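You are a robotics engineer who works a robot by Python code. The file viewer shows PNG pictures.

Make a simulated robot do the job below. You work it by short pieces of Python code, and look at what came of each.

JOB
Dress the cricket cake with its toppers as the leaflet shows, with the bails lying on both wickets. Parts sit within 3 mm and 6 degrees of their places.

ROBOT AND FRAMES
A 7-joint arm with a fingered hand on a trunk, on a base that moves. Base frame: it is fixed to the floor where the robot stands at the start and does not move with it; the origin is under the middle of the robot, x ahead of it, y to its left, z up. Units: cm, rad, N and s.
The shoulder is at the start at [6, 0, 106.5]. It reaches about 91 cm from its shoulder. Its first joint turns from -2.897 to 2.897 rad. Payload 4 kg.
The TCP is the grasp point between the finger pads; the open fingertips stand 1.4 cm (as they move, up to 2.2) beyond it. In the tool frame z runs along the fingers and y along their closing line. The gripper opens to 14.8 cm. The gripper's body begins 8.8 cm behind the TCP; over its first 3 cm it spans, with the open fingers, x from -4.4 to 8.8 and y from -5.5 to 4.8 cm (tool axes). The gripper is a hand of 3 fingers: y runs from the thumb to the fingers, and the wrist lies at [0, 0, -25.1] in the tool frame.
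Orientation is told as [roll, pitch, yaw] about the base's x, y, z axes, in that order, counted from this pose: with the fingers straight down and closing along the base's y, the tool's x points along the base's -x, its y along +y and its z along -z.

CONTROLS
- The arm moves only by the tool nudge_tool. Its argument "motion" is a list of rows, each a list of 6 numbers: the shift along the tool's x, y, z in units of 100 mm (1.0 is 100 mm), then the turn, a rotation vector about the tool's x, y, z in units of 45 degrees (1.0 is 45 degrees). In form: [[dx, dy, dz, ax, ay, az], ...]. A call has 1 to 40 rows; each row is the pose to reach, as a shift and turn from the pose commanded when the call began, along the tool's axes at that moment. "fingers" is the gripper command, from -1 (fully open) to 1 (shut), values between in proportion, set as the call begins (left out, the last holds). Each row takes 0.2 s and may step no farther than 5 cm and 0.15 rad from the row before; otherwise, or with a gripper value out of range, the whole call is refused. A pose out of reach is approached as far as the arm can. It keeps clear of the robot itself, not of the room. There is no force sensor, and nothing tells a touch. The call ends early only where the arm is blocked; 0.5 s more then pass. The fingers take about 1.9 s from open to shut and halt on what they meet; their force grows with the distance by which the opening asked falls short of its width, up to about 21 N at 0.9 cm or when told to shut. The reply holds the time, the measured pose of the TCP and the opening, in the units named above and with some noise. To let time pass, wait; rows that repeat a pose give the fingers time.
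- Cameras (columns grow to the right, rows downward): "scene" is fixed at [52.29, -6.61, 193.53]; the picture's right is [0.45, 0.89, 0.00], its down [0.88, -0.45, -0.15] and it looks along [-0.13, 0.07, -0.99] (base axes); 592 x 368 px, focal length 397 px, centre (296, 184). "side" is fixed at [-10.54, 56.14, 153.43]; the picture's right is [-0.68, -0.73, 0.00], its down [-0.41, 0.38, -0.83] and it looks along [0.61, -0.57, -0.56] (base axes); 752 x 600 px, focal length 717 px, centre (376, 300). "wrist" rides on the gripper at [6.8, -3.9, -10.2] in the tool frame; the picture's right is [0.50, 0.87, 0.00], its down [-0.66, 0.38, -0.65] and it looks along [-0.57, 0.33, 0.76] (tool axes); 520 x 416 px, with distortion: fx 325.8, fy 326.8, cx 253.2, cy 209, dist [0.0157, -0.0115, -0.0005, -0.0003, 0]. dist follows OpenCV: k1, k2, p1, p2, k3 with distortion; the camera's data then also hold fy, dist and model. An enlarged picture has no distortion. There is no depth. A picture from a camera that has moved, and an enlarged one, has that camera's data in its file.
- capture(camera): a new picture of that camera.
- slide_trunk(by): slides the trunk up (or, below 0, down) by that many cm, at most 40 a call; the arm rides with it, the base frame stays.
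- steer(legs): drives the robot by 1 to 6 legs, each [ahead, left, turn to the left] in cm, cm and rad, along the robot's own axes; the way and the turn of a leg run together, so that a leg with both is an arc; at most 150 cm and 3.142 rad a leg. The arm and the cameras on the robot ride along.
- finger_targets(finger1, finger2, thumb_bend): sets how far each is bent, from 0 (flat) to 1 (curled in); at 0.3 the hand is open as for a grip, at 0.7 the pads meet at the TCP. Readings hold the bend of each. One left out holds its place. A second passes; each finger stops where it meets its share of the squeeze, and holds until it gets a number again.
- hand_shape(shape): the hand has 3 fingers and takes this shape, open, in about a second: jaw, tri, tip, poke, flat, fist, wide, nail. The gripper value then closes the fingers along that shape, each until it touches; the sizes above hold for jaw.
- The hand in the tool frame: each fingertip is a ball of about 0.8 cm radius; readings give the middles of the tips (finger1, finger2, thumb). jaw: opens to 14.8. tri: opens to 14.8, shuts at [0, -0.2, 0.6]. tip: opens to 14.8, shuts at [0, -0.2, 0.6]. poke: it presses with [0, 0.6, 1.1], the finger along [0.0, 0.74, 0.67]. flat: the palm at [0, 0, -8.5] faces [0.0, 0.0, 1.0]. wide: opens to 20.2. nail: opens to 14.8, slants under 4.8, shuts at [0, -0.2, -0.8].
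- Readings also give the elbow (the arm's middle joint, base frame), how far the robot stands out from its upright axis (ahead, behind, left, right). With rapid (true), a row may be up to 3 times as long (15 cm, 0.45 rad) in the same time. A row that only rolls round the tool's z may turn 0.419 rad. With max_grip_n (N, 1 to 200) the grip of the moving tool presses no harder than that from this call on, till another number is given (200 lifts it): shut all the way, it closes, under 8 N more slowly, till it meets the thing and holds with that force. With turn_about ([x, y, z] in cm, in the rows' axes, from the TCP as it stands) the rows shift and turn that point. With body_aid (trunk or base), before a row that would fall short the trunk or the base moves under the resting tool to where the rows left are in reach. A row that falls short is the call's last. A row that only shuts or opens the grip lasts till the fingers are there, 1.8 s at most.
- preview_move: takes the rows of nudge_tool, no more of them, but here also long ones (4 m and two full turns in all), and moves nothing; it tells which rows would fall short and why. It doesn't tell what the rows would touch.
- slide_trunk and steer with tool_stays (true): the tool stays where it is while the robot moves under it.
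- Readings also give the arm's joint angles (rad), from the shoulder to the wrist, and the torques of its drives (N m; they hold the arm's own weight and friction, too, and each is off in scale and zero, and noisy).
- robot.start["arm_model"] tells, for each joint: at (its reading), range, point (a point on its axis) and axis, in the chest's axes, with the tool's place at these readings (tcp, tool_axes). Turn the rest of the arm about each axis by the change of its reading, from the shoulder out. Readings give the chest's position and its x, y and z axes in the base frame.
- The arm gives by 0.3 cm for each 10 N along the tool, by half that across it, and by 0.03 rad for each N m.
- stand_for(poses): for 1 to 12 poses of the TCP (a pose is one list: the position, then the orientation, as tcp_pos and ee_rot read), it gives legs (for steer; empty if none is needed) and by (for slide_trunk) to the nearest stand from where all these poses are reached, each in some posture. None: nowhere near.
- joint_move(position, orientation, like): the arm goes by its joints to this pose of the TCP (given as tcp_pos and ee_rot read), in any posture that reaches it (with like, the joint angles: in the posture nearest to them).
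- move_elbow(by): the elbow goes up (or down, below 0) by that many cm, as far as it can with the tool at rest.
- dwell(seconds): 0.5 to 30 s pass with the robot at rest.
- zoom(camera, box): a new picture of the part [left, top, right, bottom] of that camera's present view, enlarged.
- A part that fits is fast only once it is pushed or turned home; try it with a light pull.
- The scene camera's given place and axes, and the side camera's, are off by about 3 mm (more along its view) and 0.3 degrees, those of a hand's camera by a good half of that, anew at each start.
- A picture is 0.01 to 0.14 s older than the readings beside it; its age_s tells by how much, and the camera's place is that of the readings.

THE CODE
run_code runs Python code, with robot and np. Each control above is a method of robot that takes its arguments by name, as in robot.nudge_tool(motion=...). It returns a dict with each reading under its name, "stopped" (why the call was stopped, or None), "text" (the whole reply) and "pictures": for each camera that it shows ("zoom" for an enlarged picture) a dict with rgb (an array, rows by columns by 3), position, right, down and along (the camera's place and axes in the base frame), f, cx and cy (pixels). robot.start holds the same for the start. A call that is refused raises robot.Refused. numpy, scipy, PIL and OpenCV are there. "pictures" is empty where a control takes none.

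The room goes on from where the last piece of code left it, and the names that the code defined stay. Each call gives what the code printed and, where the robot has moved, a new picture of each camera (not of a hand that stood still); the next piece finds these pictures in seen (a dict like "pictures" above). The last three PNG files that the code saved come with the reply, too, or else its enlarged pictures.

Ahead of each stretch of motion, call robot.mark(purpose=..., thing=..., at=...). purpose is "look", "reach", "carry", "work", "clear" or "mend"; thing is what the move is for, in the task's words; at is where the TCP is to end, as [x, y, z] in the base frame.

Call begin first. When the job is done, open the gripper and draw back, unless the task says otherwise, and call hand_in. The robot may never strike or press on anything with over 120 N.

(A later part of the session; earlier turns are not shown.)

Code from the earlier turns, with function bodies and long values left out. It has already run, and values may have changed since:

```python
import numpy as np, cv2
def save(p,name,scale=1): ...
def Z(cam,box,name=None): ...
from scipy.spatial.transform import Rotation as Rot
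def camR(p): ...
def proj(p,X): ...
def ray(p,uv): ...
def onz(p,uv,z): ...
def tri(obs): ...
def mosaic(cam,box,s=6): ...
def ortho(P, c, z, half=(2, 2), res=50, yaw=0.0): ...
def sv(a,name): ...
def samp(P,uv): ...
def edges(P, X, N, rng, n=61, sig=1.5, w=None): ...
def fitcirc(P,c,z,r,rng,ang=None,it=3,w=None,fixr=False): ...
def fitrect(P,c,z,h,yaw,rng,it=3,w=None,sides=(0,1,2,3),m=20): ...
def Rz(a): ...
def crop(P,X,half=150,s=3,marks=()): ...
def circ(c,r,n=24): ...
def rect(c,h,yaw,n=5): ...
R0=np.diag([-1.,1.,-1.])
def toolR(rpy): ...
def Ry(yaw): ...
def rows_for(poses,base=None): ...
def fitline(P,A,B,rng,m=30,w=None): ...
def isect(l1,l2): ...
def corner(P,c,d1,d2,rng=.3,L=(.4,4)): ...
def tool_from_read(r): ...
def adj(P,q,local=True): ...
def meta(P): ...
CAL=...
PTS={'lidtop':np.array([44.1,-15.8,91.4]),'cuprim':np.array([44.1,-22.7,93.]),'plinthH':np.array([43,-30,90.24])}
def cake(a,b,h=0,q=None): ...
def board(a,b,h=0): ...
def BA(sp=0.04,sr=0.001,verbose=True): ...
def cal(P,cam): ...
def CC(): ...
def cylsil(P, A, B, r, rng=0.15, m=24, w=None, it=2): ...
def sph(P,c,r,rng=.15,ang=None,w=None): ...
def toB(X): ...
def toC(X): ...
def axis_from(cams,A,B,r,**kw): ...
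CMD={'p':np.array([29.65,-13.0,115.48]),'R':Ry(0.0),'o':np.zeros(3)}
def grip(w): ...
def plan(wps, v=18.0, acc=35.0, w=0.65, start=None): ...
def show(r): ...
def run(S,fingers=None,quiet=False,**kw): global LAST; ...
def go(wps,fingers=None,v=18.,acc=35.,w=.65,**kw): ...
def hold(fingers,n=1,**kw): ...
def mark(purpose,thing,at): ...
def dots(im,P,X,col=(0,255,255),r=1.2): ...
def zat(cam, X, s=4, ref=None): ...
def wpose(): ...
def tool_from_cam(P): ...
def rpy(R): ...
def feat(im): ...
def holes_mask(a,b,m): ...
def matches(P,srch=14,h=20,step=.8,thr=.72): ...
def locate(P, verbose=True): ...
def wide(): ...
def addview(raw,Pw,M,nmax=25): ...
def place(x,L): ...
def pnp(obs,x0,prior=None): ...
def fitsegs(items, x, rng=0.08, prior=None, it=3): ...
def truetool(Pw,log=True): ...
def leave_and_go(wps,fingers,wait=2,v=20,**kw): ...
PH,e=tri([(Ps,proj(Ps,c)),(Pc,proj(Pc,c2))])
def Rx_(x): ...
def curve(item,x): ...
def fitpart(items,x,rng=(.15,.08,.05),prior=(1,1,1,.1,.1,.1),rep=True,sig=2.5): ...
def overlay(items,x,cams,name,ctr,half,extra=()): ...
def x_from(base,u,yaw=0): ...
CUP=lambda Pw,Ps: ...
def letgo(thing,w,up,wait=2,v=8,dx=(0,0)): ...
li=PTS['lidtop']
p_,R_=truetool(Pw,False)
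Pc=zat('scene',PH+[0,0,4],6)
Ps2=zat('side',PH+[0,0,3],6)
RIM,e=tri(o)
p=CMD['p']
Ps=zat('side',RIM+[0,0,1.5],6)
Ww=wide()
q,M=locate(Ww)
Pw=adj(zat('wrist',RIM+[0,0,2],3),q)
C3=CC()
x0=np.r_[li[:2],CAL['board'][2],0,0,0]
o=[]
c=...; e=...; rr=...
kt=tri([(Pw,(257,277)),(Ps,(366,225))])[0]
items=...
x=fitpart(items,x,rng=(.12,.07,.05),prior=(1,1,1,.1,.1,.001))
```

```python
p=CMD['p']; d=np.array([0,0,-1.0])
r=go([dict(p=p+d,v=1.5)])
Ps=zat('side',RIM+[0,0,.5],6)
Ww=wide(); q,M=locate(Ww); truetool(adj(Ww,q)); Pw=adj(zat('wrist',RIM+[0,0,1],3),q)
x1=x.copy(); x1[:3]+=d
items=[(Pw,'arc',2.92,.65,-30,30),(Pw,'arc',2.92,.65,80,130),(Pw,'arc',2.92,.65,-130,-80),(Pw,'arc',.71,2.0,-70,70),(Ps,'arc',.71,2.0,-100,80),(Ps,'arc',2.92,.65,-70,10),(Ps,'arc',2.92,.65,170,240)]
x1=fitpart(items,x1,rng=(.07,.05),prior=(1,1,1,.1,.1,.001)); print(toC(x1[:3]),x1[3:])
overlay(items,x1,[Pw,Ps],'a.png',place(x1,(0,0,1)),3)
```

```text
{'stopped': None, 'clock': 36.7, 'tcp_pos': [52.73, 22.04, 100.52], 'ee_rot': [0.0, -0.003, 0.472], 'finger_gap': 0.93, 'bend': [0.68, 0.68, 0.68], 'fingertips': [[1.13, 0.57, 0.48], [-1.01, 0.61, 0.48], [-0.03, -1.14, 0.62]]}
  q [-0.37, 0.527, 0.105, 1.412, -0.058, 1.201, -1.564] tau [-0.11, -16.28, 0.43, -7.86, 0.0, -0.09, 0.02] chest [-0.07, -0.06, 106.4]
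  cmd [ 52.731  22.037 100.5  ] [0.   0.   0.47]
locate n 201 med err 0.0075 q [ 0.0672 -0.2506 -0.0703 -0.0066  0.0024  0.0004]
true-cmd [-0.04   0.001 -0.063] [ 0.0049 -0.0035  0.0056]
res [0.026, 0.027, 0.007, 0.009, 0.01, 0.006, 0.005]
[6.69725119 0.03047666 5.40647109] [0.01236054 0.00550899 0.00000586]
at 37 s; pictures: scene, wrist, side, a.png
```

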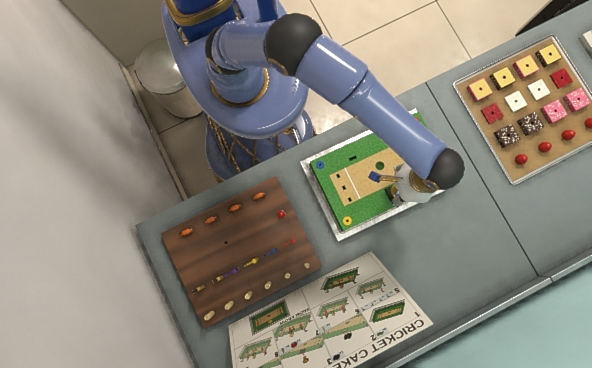

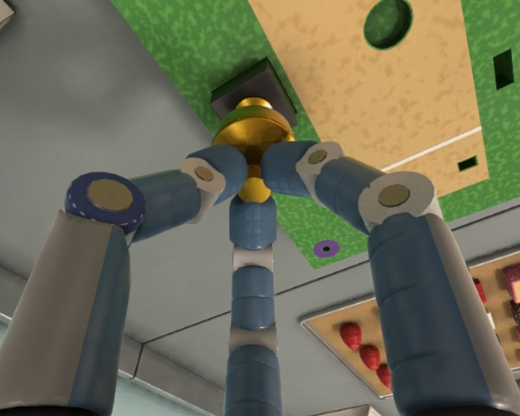

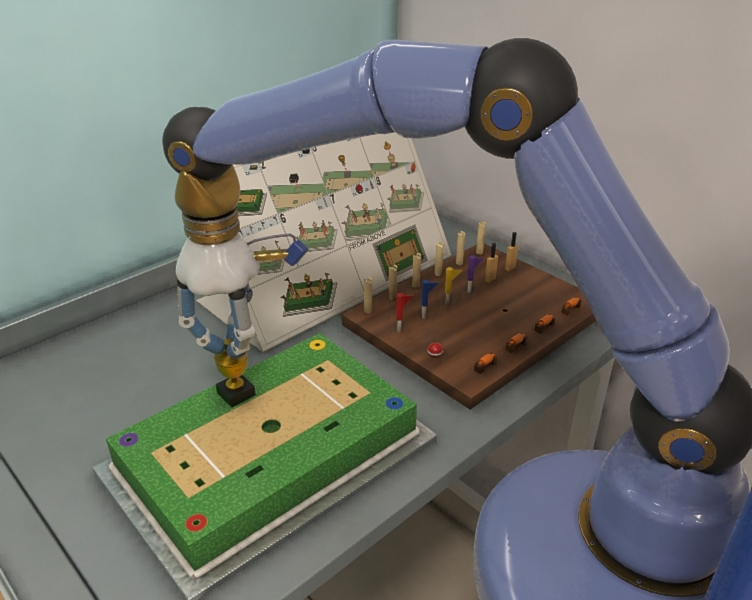

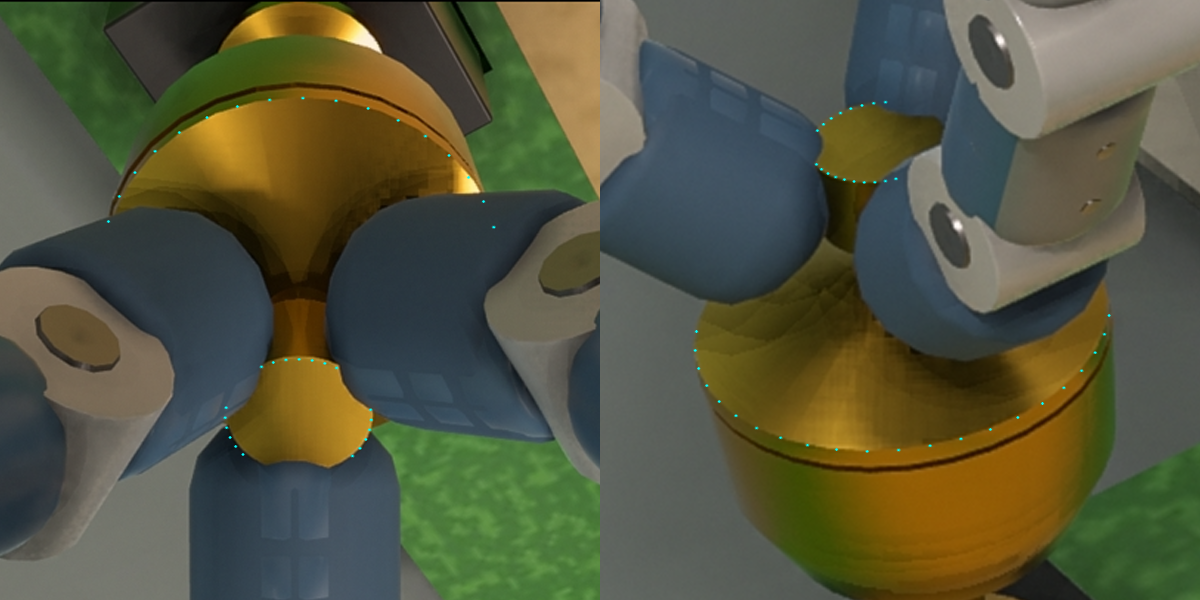

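```python
FB={'red':13.5,'blue':8.1,'yellow':2.7,'purple':-2.7}; FH={'red':(-8,14),'blue':(-8,-14),'yellow':(8,-14),'purple':(8,14)}
def flag_pt(c,z): return board(4.02+.0175*z,FB[c]-.04-.031*z,z)
def leave_then(thing,w,up,wps,nxt,purpose='reach',wait=2,vup=10,v=20):
    # open, rise and flow on to the next place in one move
    p=CMD['p']; mark('clear',thing,p+[0,0,up]); hold(grip(w),1,quiet=True)
    mark(purpose,nxt,wps[-1]['p']); return go(wps,v=v)
p=CMD['p']; g=flag_pt('red',3.4)+[0,0,.55]; print(g)
r=leave_then('trophy lid',2.6,3,[dict(p=p+[0,0,4],r=2.2,v=9),dict(p=[g[0],g[1],102],yaw=np.pi/3,r=4),dict(p=g,v=8)],'red flag')
Pw=zat('wrist',g+[0,0,.5],2.5); Ps=zat('side',g,6)
p_,R_=truetool(Pw,False)
ax=[flag_pt('red',z) for z in np.linspace(0,6.5,14)]
sv(dots(dots(np.asarray(Pw['rgb']).copy(),Pw,ax),Pw,[p_+R_@[0,0,z] for z in(-2.5,0,.55,2)],(255,255,0)),'a.png'); sv(dots(np.asarray(Ps['rgb']).copy(),Ps,ax),'b.png')
Pc=zat('scene',RIM+[0,0,2],6); Ps2=zat('side',RIM,6); o=[]
for P in(Pc,Ps2):
    c,rr,e=fitcirc(P,RIM,RIM[2]+2.42,.65,.15); o.append((P,proj(P,c)))
print('knob',toC(tri(o)[0])); save(Ps2,'c.png')
```

```text
[51.88496928 -6.41012332 92.28291272]
{'stopped': None, 'clock': 41.5, 'tcp_pos': [51.83, -6.33, 92.39], 'ee_rot': [0.005, 0.004, 1.043], 'finger_gap': 2.59, 'bend': [0.63, 0.63, 0.63], 'fingertips': [[1.82, 1.0, 0.58], [-1.77, 1.01, 0.57], [-0.04, -2.14, 0.56]]}
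  q [0.19, 0.483, 0.066, 1.759, -0.042, 0.904, -2.719] tau [0.1, -15.51, -0.14, -6.93, -0.02, -0.12, 0.02] chest [-0.07, -0.07, 106.42]
  cmd [51.885 -6.41  92.283] [0.     0.     1.0472]
knob [6.70085981 0.01279125 8.27097957]
at 42 s; pictures: scene, wrist, side, a.png, b.png, c.png
```

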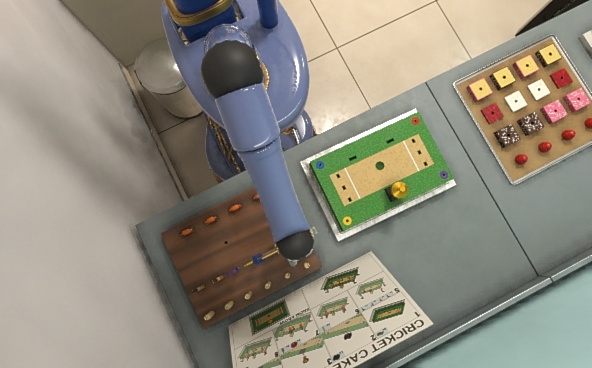

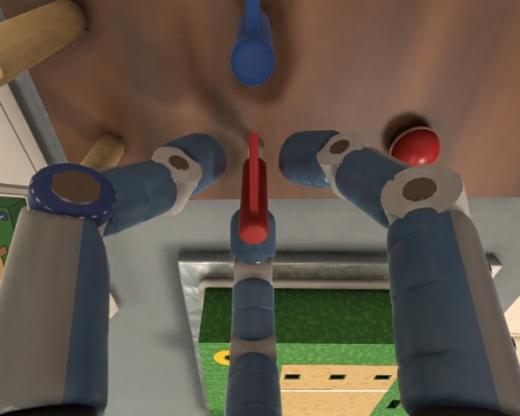

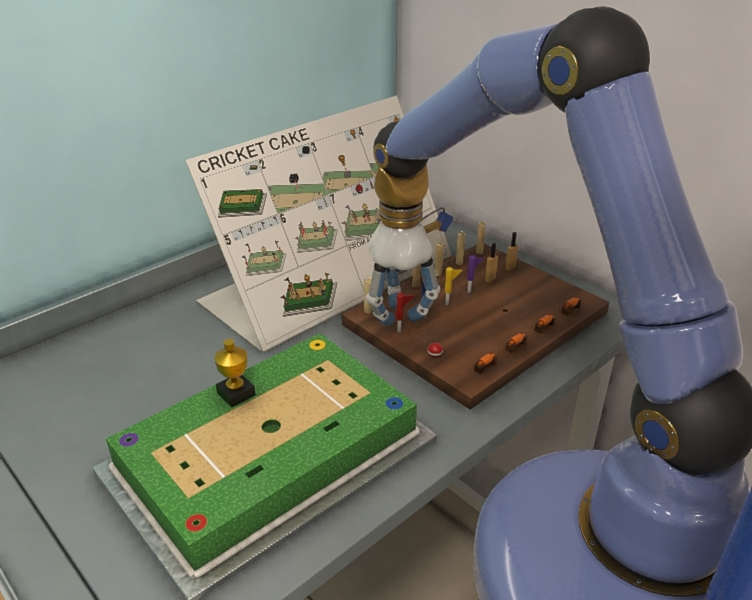

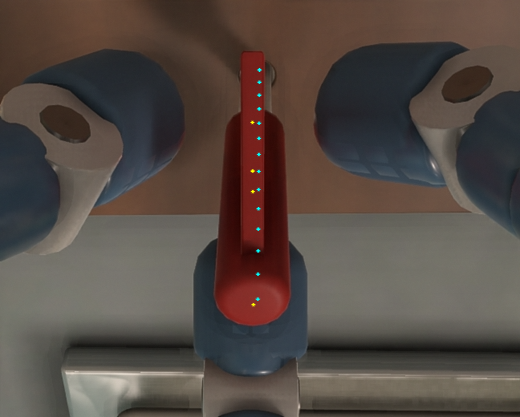

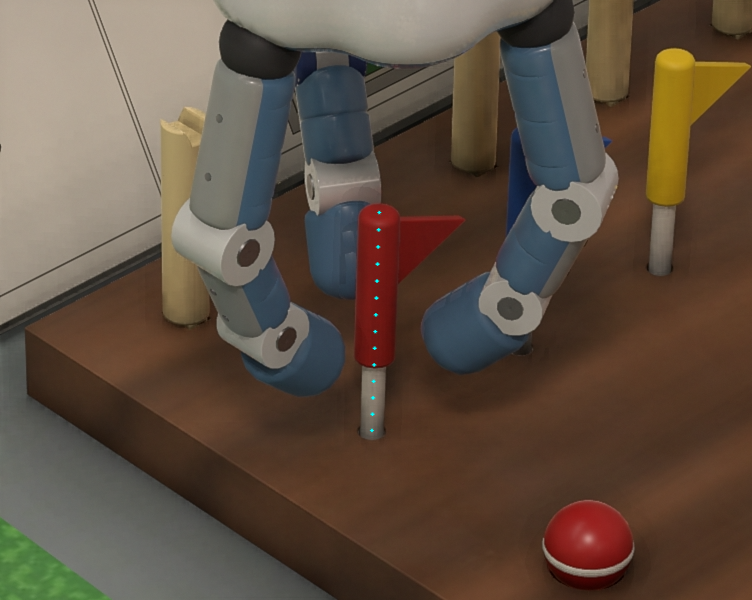

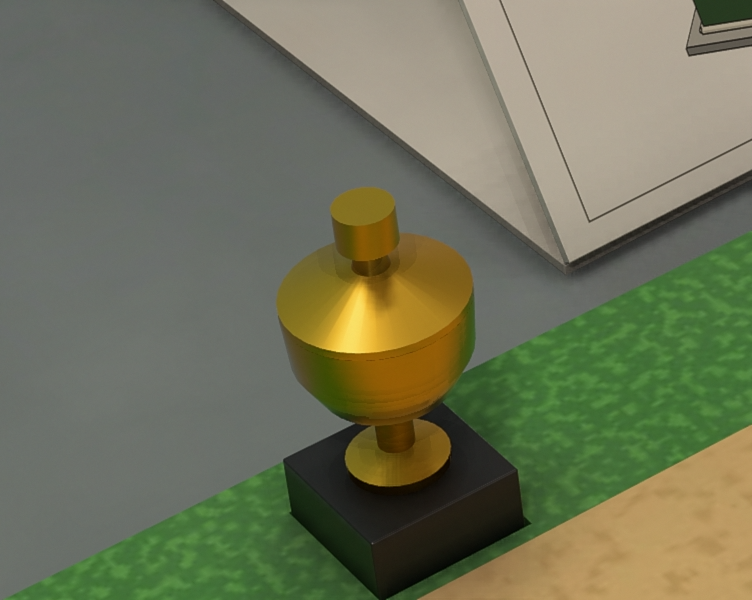

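```python
r=hold(1.0,max_grip_n=8)
p=CMD['p']; T=cake(*FH['red']); yc=CAL['cake'][3]
mark('carry','red flag',T+[0,0,3.95])
y0=CMD['o'][2]; y1=y0-np.pi+yc
r=go([dict(p=p+[0,0,2.6],v=5,r=.3),dict(p=[p[0],p[1],101.5],r=4,v=14),dict(p=[T[0],T[1],101.5],yaw=y1,r=2),dict(p=[T[0],T[1],98.8],v=6)],v=20,w=.7)
def looks(T,hs=3,hw=3,sw=2.5):
    Ps=zat('side',T+[0,0,hs],6); Ww=wide(); q,M=locate(Ww); tt=truetool(adj(Ww,q)); Pw=adj(zat('wrist',T+[0,0,hw],sw),q); return Pw,Ps,tt
Pw,Ps,tt=looks(T,4,5,2); save(Pw,'a.png'); save(Ps,'b.png')
```

```text
{'stopped': None, 'clock': 42.9, 'tcp_pos': [51.8, -6.33, 92.41], 'ee_rot': [0.004, 0.004, 1.043], 'finger_gap': 0.74, 'bend': [0.69, 0.68, 0.68], 'fingertips': [[0.89, 0.44, 0.57], [-1.0, 0.61, 0.59], [0.0, -0.97, 0.52]]}
  q [0.19, 0.482, 0.066, 1.761, -0.042, 0.904, -2.719] tau [0.05, -14.89, -0.09, -7.21, 0.01, -0.05, 0.01] chest [-0.08, -0.08, 106.42]
  cmd [51.885 -6.41  92.283] [0.     0.     1.0472]
{'stopped': None, 'clock': 49.3, 'tcp_pos': [38.36, 36.53, 98.74], 'ee_rot': [0.002, 0.002, -2.126], 'finger_gap': 0.78, 'bend': [0.69, 0.68, 0.68], 'fingertips': [[0.89, 0.44, 0.57], [-0.98, 0.56, 0.53], [0.0, -0.97, 0.52]]}
  q [-0.923, 0.461, -0.105, 1.58, 0.051, 1.101, 1.361] tau [0.26, -15.75, -0.61, -7.69, 0.11, -0.13, -0.02] chest [-0.08, -0.06, 106.47]
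  cmd [38.416 36.49  98.8  ] [ 0.      0.     -2.1236]
locate n 282 med err 0.0068 q [-0.0664 -0.0574 -0.0937 -0.0002  0.0013 -0.0001]
true-cmd [-0.045  0.135 -0.142] [ 0.0005 -0.0032 -0.0014]
at 49 s; pictures: scene, wrist, side, a.png, b.png
```

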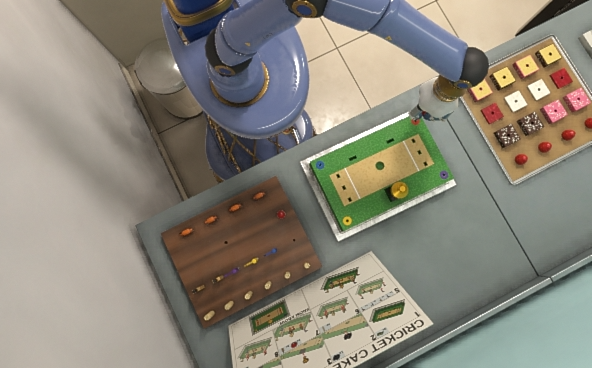

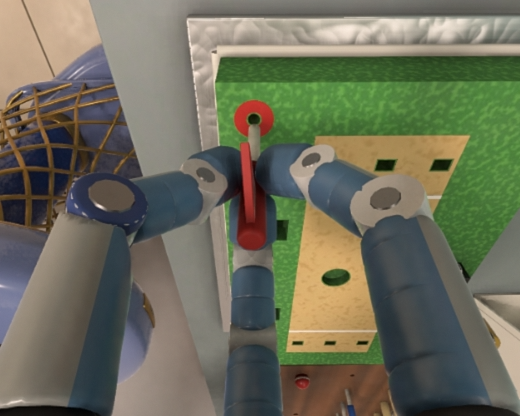

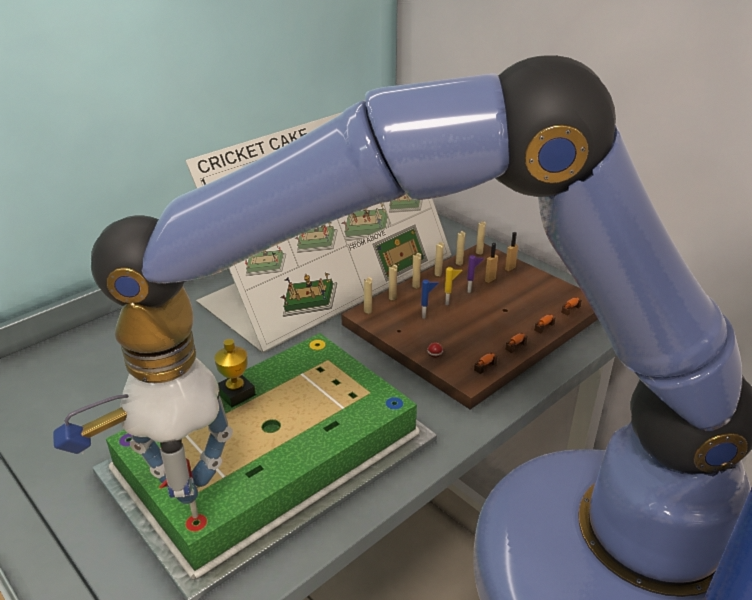

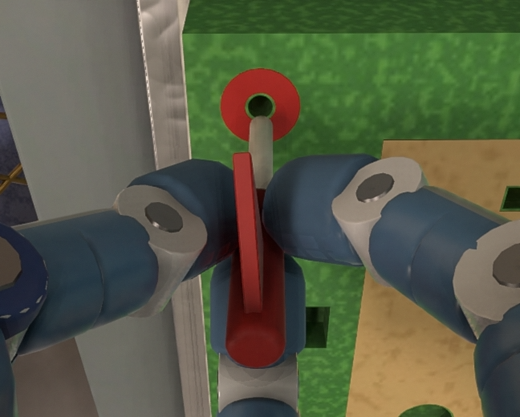

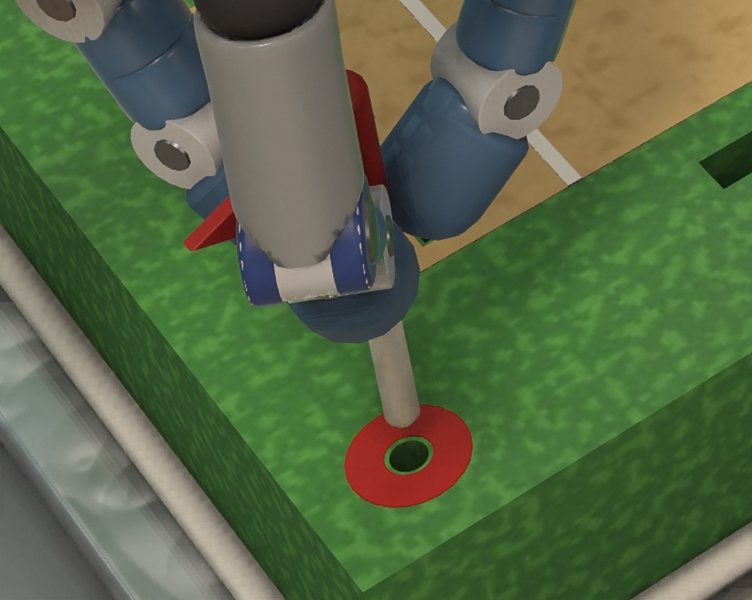

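```python
C3=CC()
# flag model from the first pictures: z = 0 at the board's surface, pennant along local -y
xb=x_from(flag_pt('blue',0),(flag_pt('blue',1)-flag_pt('blue',0))/np.linalg.norm(flag_pt('blue',1)-flag_pt('blue',0)))
mk=[place(xb,[(s*.15,-y,6.2) for s in(-1,1) for y in (.5,1,1.5,2,2.5,3)]),place(xb,circ((0,0,6.5),.35,10)),place(xb,circ((0,0,2.2),.5,10))]
sv(np.hstack([crop(C3[1],place(xb,(0,-1,4.5)),150,2,mk),crop(C3[2],place(xb,(0,-1,4.5)),100,3,mk),crop(C3[0],place(xb,(0,-1,4.5)),75,4,mk)]),'a.png')
Pw6=adj(zat('wrist',T+[0,0,1.5],6),locate(wide(),False)[0])
tip=tri([(Pw,(260.5,124)),(Ps,(403,414))])[0]; print(toC(tip))
x=np.r_[tip,0,0,0]
items=[(Pw6,'cyl',.3,2.5,.3),(Ps,'cyl',.2,1.7,.3),(Pw,'cyl',7,7.8,.5)]
x=fitpart(items,x,rng=(.15,.1,.05),prior=(1,1,.001,.1,.1,.001)); print(toC(x[:3]),x[3:])
overlay(items,x,[Pw6,Ps],'b.png',place(x,(0,0,.5)),1.5,[circ(T,.34,12),place(x,circ((0,0,0),.3,8)),place(x,circ((0,0,-.2),.15,8))])
```

```text
[-8.0004297  13.98579934  1.01823023]
res [0.001, 0.005, 0.005]
[-7.98872865 13.94566588  1.01823024] [-0.01753275 -0.0189157  -0.        ]
at 49 s; pictures: a.png, b.png
```

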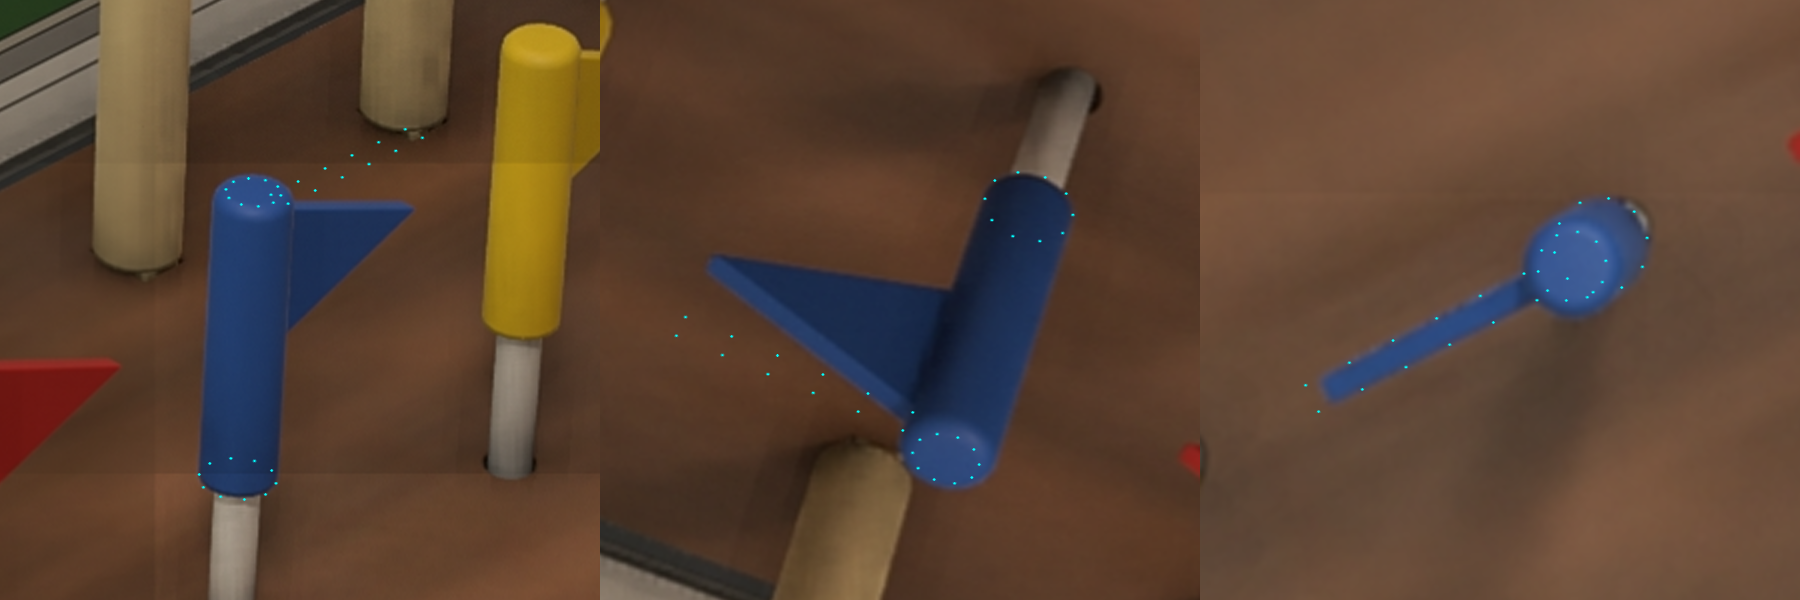

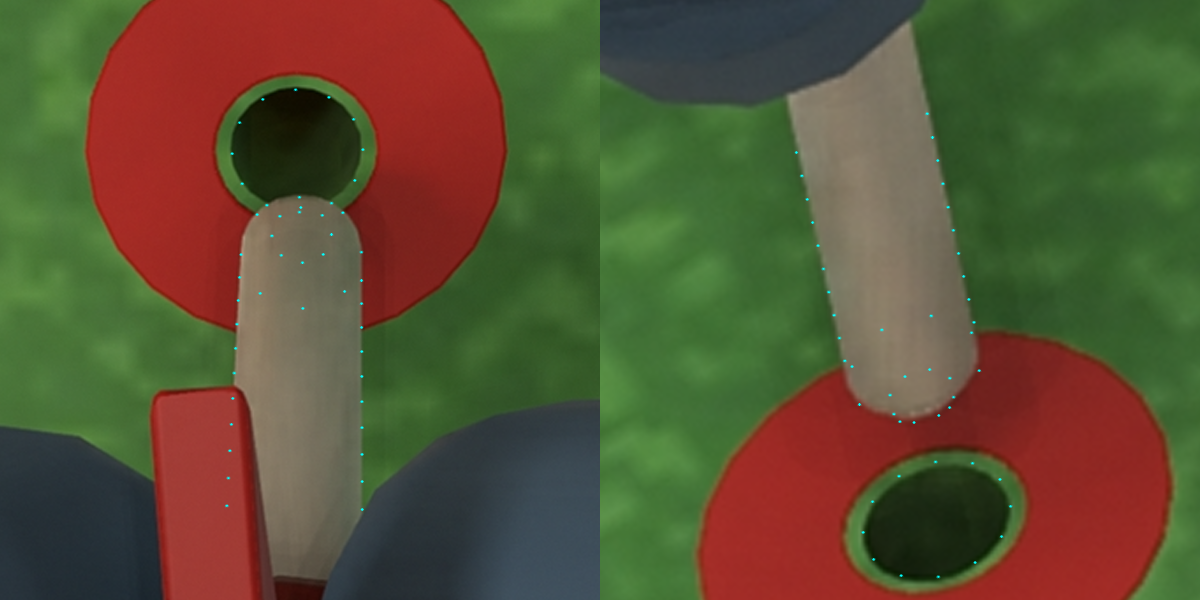

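```python
def uncrop(P,X,half,s,uv): return proj(P,X)-half+np.array(uv)/s
c=place(xb,(0,-1,4.5))
pt,e=tri([(C3[1],uncrop(C3[1],c,150,2,(407,206))),(C3[2],uncrop(C3[2],c,100,3,(713-600,262))),(C3[0],uncrop(C3[0],c,75,4,(1328-1200,392)))])
print(Rx_(xb).T@(pt-xb[:3]),e)
ptip=tri([(Pw,(242.5,153.5)),(Ps,(189,247))]); print(ptip)
loc=Rx_(x).T@(ptip[0]-x[:3]); print(loc,'pennant azimuth',np.degrees(np.arctan2(loc[1],loc[0])),'want',90+np.degrees(yc))
```

```text
[ 0.01472564 -2.95941928  5.1119796 ] [0.01652425005773536, 0.014719923387718095, 0.017025911547797888]
(array([38.17546838, 39.43456736, 99.94343023]), [0.019628879457952362, 0.01962887945794352])
[-0.12315591  2.88032289  6.79421049] pennant azimuth 92.44834304100459 want 88.32740896127896
at 49 s; pictures: none, as the robot has not moved
```

```python
def aim(pt,target,tt,Rc=np.eye(3)):
    # command that takes the held point pt to target while turning the part by Rc
    p=CMD['p']+(np.asarray(target)+Rc@(tt[0]-pt)-tt[0]); o=Rot.from_matrix(Rc@CMD['R']@R0.T).as_euler('xyz')
    o[2]+=2*np.pi*np.round((CMD['o'][2]-o[2])/(2*np.pi)); return p,o
Rc=Rz(-.072); pt=place(x,(0,0,0))
p1,o1=aim(pt,T+[0,0,.45],tt,Rc); p2=p1+[0,0,-.45-1.72]; print(p1,p2,o1)
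r=go([dict(p=p1,o=o1,r=.15,v=1.8),dict(p=p2,o=o1,v=2.2)])
Pw,Ps,tt=looks(T,3,3,2); save(Pw,'a.png'); save(Ps,'b.png')
```

```text
[38.42058979 36.54830524 98.23176976] [38.42058979 36.54830524 96.06176976] [ 0.          0.         -2.19558732]
{'stopped': None, 'clock': 51.0, 'tcp_pos': [38.48, 36.53, 95.94], 'ee_rot': [0.001, 0.003, -2.194], 'finger_gap': 0.75, 'bend': [0.69, 0.68, 0.68], 'fingertips': [[0.89, 0.44, 0.57], [-1.0, 0.52, 0.49], [0.0, -0.97, 0.52]]}
  q [-0.93, 0.494, -0.115, 1.614, 0.061, 1.035, 1.421] tau [0.02, -15.77, -0.8, -7.57, 0.09, -0.14, 0.01] chest [-0.08, -0.05, 106.47]
  cmd [38.421 36.548 96.062] [ 0.      0.     -2.1956]
locate n 241 med err 0.0088 q [-0.0387  0.028  -0.1777  0.0001 -0.0003 -0.0006]
true-cmd [0.025 0.109 0.009] [ 0.     -0.002   0.0017]
at 51 s; pictures: scene, wrist, side, a.png, b.png
```

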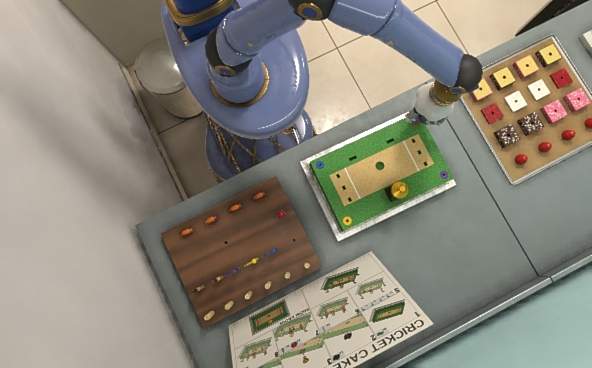

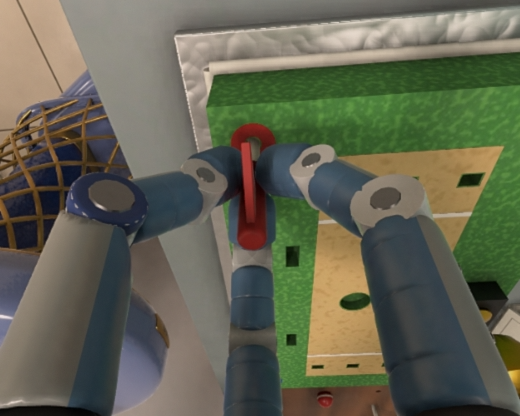

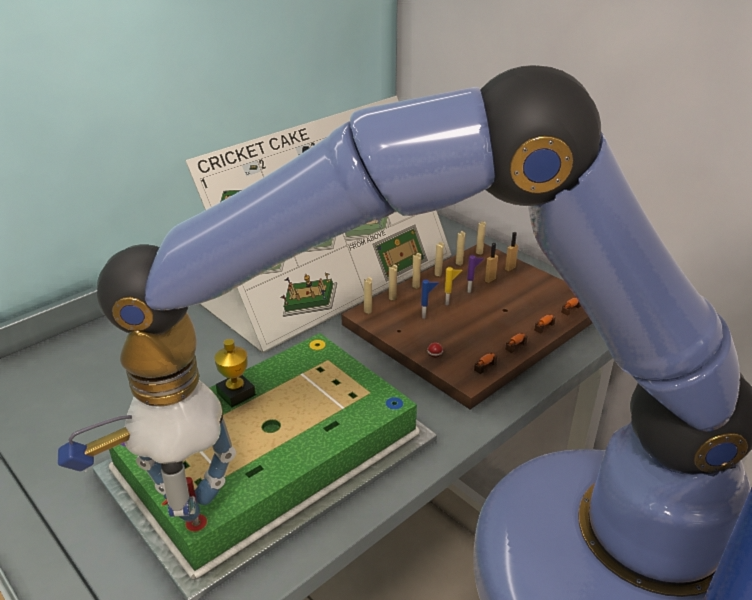

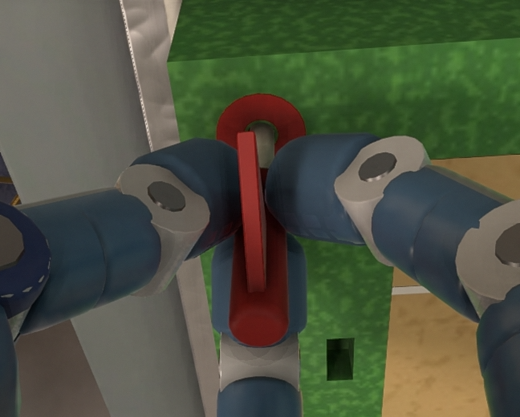

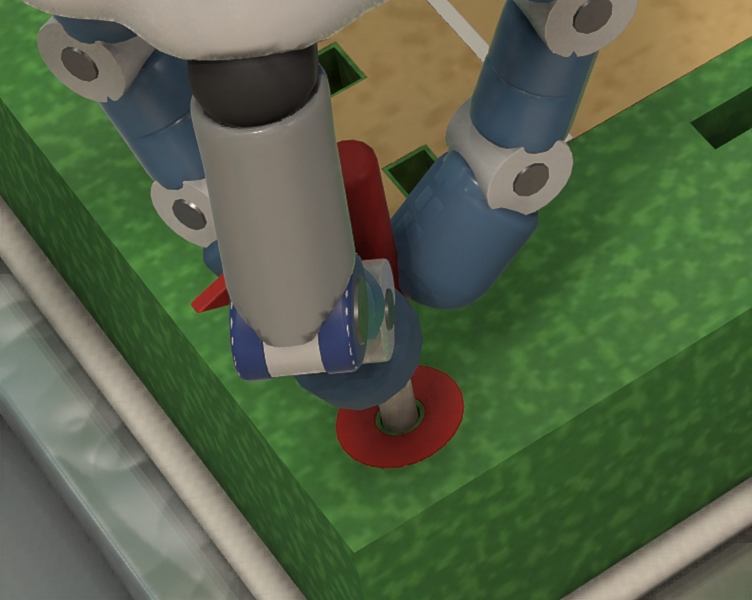

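```python
pt,e=tri([(Pw,(247,132.5)),(Ps,(196.5,308))]); print(toC(pt),e)
top,e=tri([(Pw,(257.5,327)),(Ps,(350,153))]); print(toC(top),e)
```

```text
[-8.03056587 16.97009069  5.13008676] [0.008849933308215024, 0.008849933308211481]
[-8.04842951 13.96767085  6.51641303] [0.08814604143747168, 0.08814604143746671]
at 51 s; pictures: none, as the robot has not moved
```

```python
def checkpick(ax,ctr,sw=2.5):
    Pw=zat('wrist',ctr,sw); Ps=zat('side',ctr,6); p_,R_=truetool(Pw,False)
    a=dots(dots(np.asarray(Pw['rgb']).copy(),Pw,ax),Pw,[p_+R_@[0,0,z] for z in(-2.5,0,.55,2)],(255,255,0)); b=dots(np.asarray(Ps['rgb']).copy(),Ps,ax)
    sv(np.hstack([cv2.resize(a,(750,600),interpolation=cv2.INTER_CUBIC),b]),'a.png'); return Pw,Ps
p=CMD['p']; g=flag_pt('blue',3.4)+[0,0,.55]; print(g)
r=leave_then('red flag',2.6,5,[dict(p=p+[0,0,4.6],r=.5,v=8),dict(p=[p[0],p[1],104],r=3,v=14),dict(p=[g[0],g[1],102],yaw=-np.pi,r=4),dict(p=g,v=8)],'blue flag')
Pw,Ps=checkpick([flag_pt('blue',z) for z in np.linspace(0,6.5,14)],g)
def flagcheck(c,name='c.png'):
    T=cake(*FH[c]); sg=np.sign(FH[c][1]); Ps=zat('side',T+[0,sg,3.5],6); Pc=zat('scene',T+[0,sg,3.5],6)
    mk=[[cake(FH[c][0],FH[c][1]+sg*y,z) for y,z in[(0,0),(0,6.5),(2.96,5.11)]]]; ctr=cake(FH[c][0],FH[c][1]+sg,3.5)
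    sv(np.hstack([crop(Ps,ctr,250,1.2,mk),crop(Pc,ctr,100,3,mk)]),name); return Ps,Pc
flagcheck('red');
```

```text
[ 51.89433891 -11.81011519  92.28291272]
{'stopped': None, 'clock': 57.4, 'tcp_pos': [51.92, -11.82, 92.28], 'ee_rot': [-0.001, -0.002, -3.137], 'finger_gap': 2.56, 'bend': [0.63, 0.63, 0.63], 'fingertips': [[1.83, 0.96, 0.59], [-1.8, 0.99, 0.64], [0.0, -2.21, 0.57]]}
  q [-0.131, 0.56, -0.515, 1.717, 0.33, 0.953, 1.054] tau [-0.08, -15.4, -2.87, -6.85, 0.11, -0.13, 0.01] chest [-0.06, 0.03, 106.61]
  cmd [ 51.894 -11.81   92.283] [ 0.      0.     -3.1416]
at 57 s; pictures: scene, wrist, side, a.png, c.png
```

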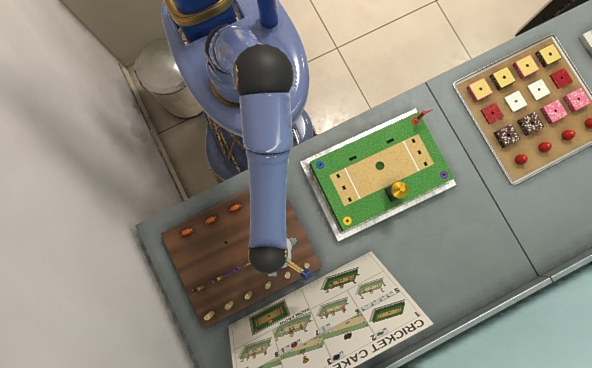

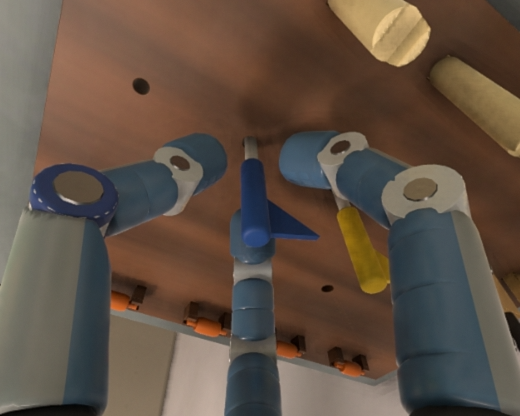

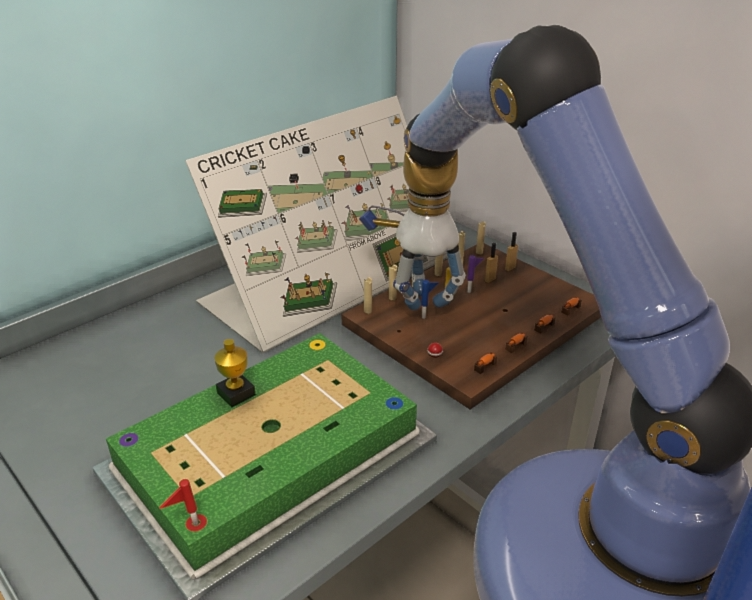

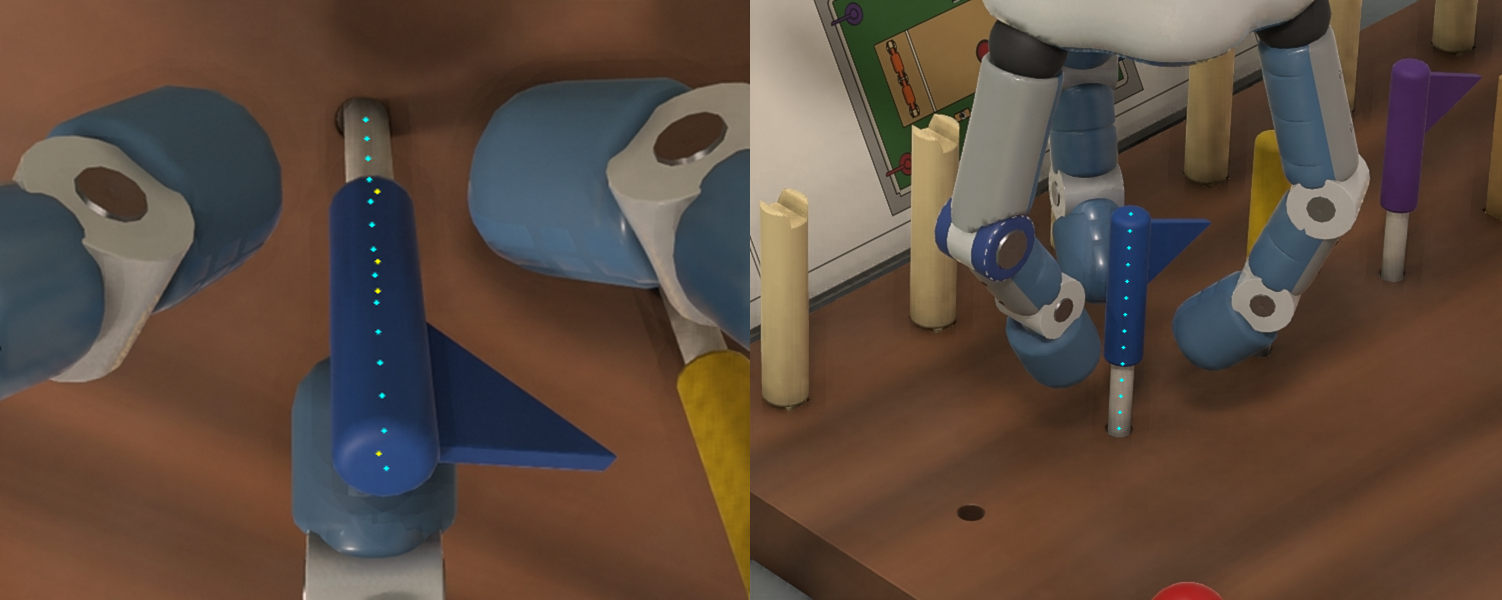

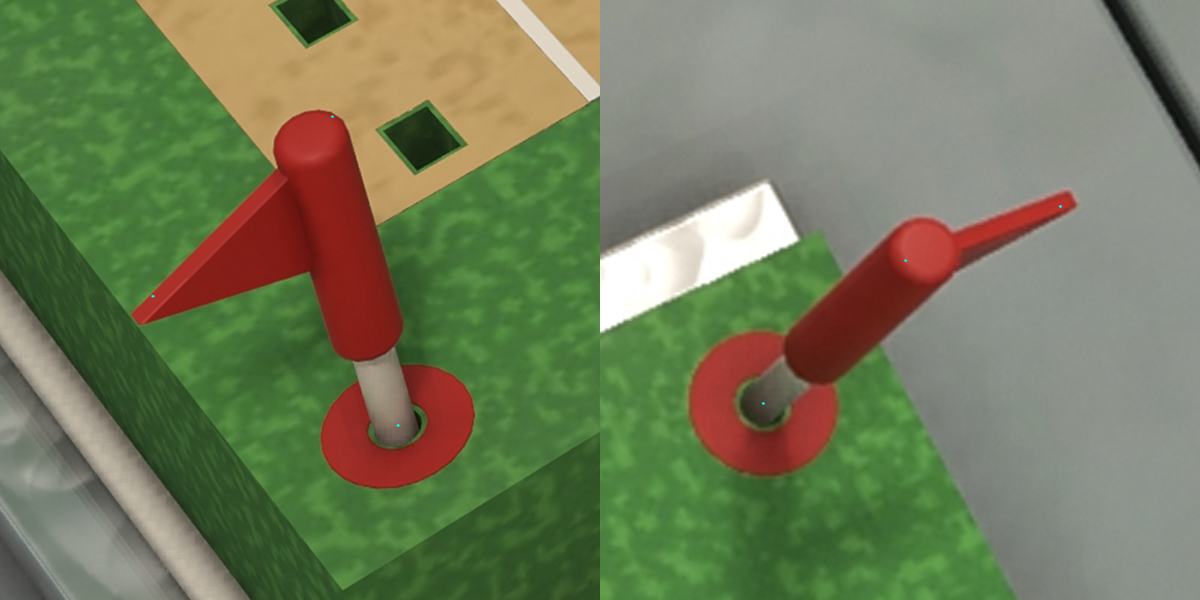

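```python
def carry_flag(c,y1,zc=101.):
    global T
    r=hold(1.0,max_grip_n=8,quiet=True); print(r['finger_gap'],r['fingertips'])
    p=CMD['p']; T=cake(*FH[c]); mark('carry',c+' flag',T+[0,0,3.95])
    return go([dict(p=p+[0,0,2.2],v=5,r=.3),dict(p=[p[0],p[1],zc],r=3,v=14),dict(p=[T[0],T[1],zc],yaw=y1,r=2),dict(p=[T[0],T[1],98.5],v=6)],v=20,w=.7)
def flagfit(c):
    global Pw,Ps,tt,x,Pw6
    T=cake(*FH[c]); Ps=zat('side',T+[0,0,3.8],6); Ww=wide(); q,M=locate(Ww); tt=truetool(adj(Ww,q)); Pw=adj(zat('wrist',T+[0,0,5.5],2),q); Pw6=adj(zat('wrist',T+[0,0,1.5],6),q)
    sg=np.sign(FH[c][1]); yaw=CAL['cake'][3]+(np.pi if sg>0 else 0)
    u=Rz(yaw)@np.array([.012,-.025,1]); u/=np.linalg.norm(u)
    x=x_from(tt[0]-[0,0,.55]-4.9*u,u,yaw)
    items=[(Pw6,'cyl',.3,2.5,.3),(Ps,'cyl',.2,1.7,.3),(Pw,'cyl',7,7.8,.5)]
    x=fitpart(items,x,rng=(.2,.1,.05),prior=(1,1,.001,.1,.1,.001)); print('pin end',toC(x[:3]),'tilt',Rx_(x)[:,2].round(4))
    overlay(items,x,[Pw6,Ps],'b.png',place(x,(0,0,.5)),1.5,[circ(T,.34,12),place(x,circ((0,0,0),.3,8))])
    mk=place(x,[(0,-2.96,6.79),(0,0,8.18)])
    sv(np.hstack([cv2.resize(dots(np.asarray(Pw['rgb']).copy(),Pw,mk),(750,600),interpolation=cv2.INTER_CUBIC),dots(np.asarray(Ps['rgb']).copy(),Ps,mk)]),'a.png')
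r=carry_flag('blue',-np.pi+yc); flagfit('blue')
```

```text
0.65 [[0.93, 0.64, 0.58], [-1.08, 0.57, 0.45], [0.05, -0.95, 0.55]]
{'stopped': None, 'clock': 61.8, 'tcp_pos': [37.55, 8.47, 98.37], 'ee_rot': [0.002, -0.003, 3.109], 'finger_gap': 0.65, 'bend': [0.69, 0.68, 0.69], 'fingertips': [[0.82, 0.48, 0.56], [-1.08, 0.57, 0.45], [-0.01, -0.94, 0.5]]}
  q [-0.648, 0.033, -0.391, 2.185, 0.016, 0.929, 1.85] tau [0.09, -6.88, -0.4, -7.16, 0.12, -0.14, -0.02] chest [-0.06, 0.02, 106.61]
  cmd [37.599  8.502 98.5  ] [ 0.      0.     -3.1708]
locate n 71 med err 0.0021 q [-0.0158 -0.0297 -0.0071 -0.0014 -0.0004  0.0001]
true-cmd [ 0.029  0.093 -0.002] [-0.0008  0.0042 -0.0027]
res [0.001, 0.004, 0.004]
pin end [ -8.23005993 -13.86811225   0.86378291] tilt [ 0.0196 -0.0338  0.9992]
at 62 s; pictures: scene, wrist, side, b.png, a.png
```

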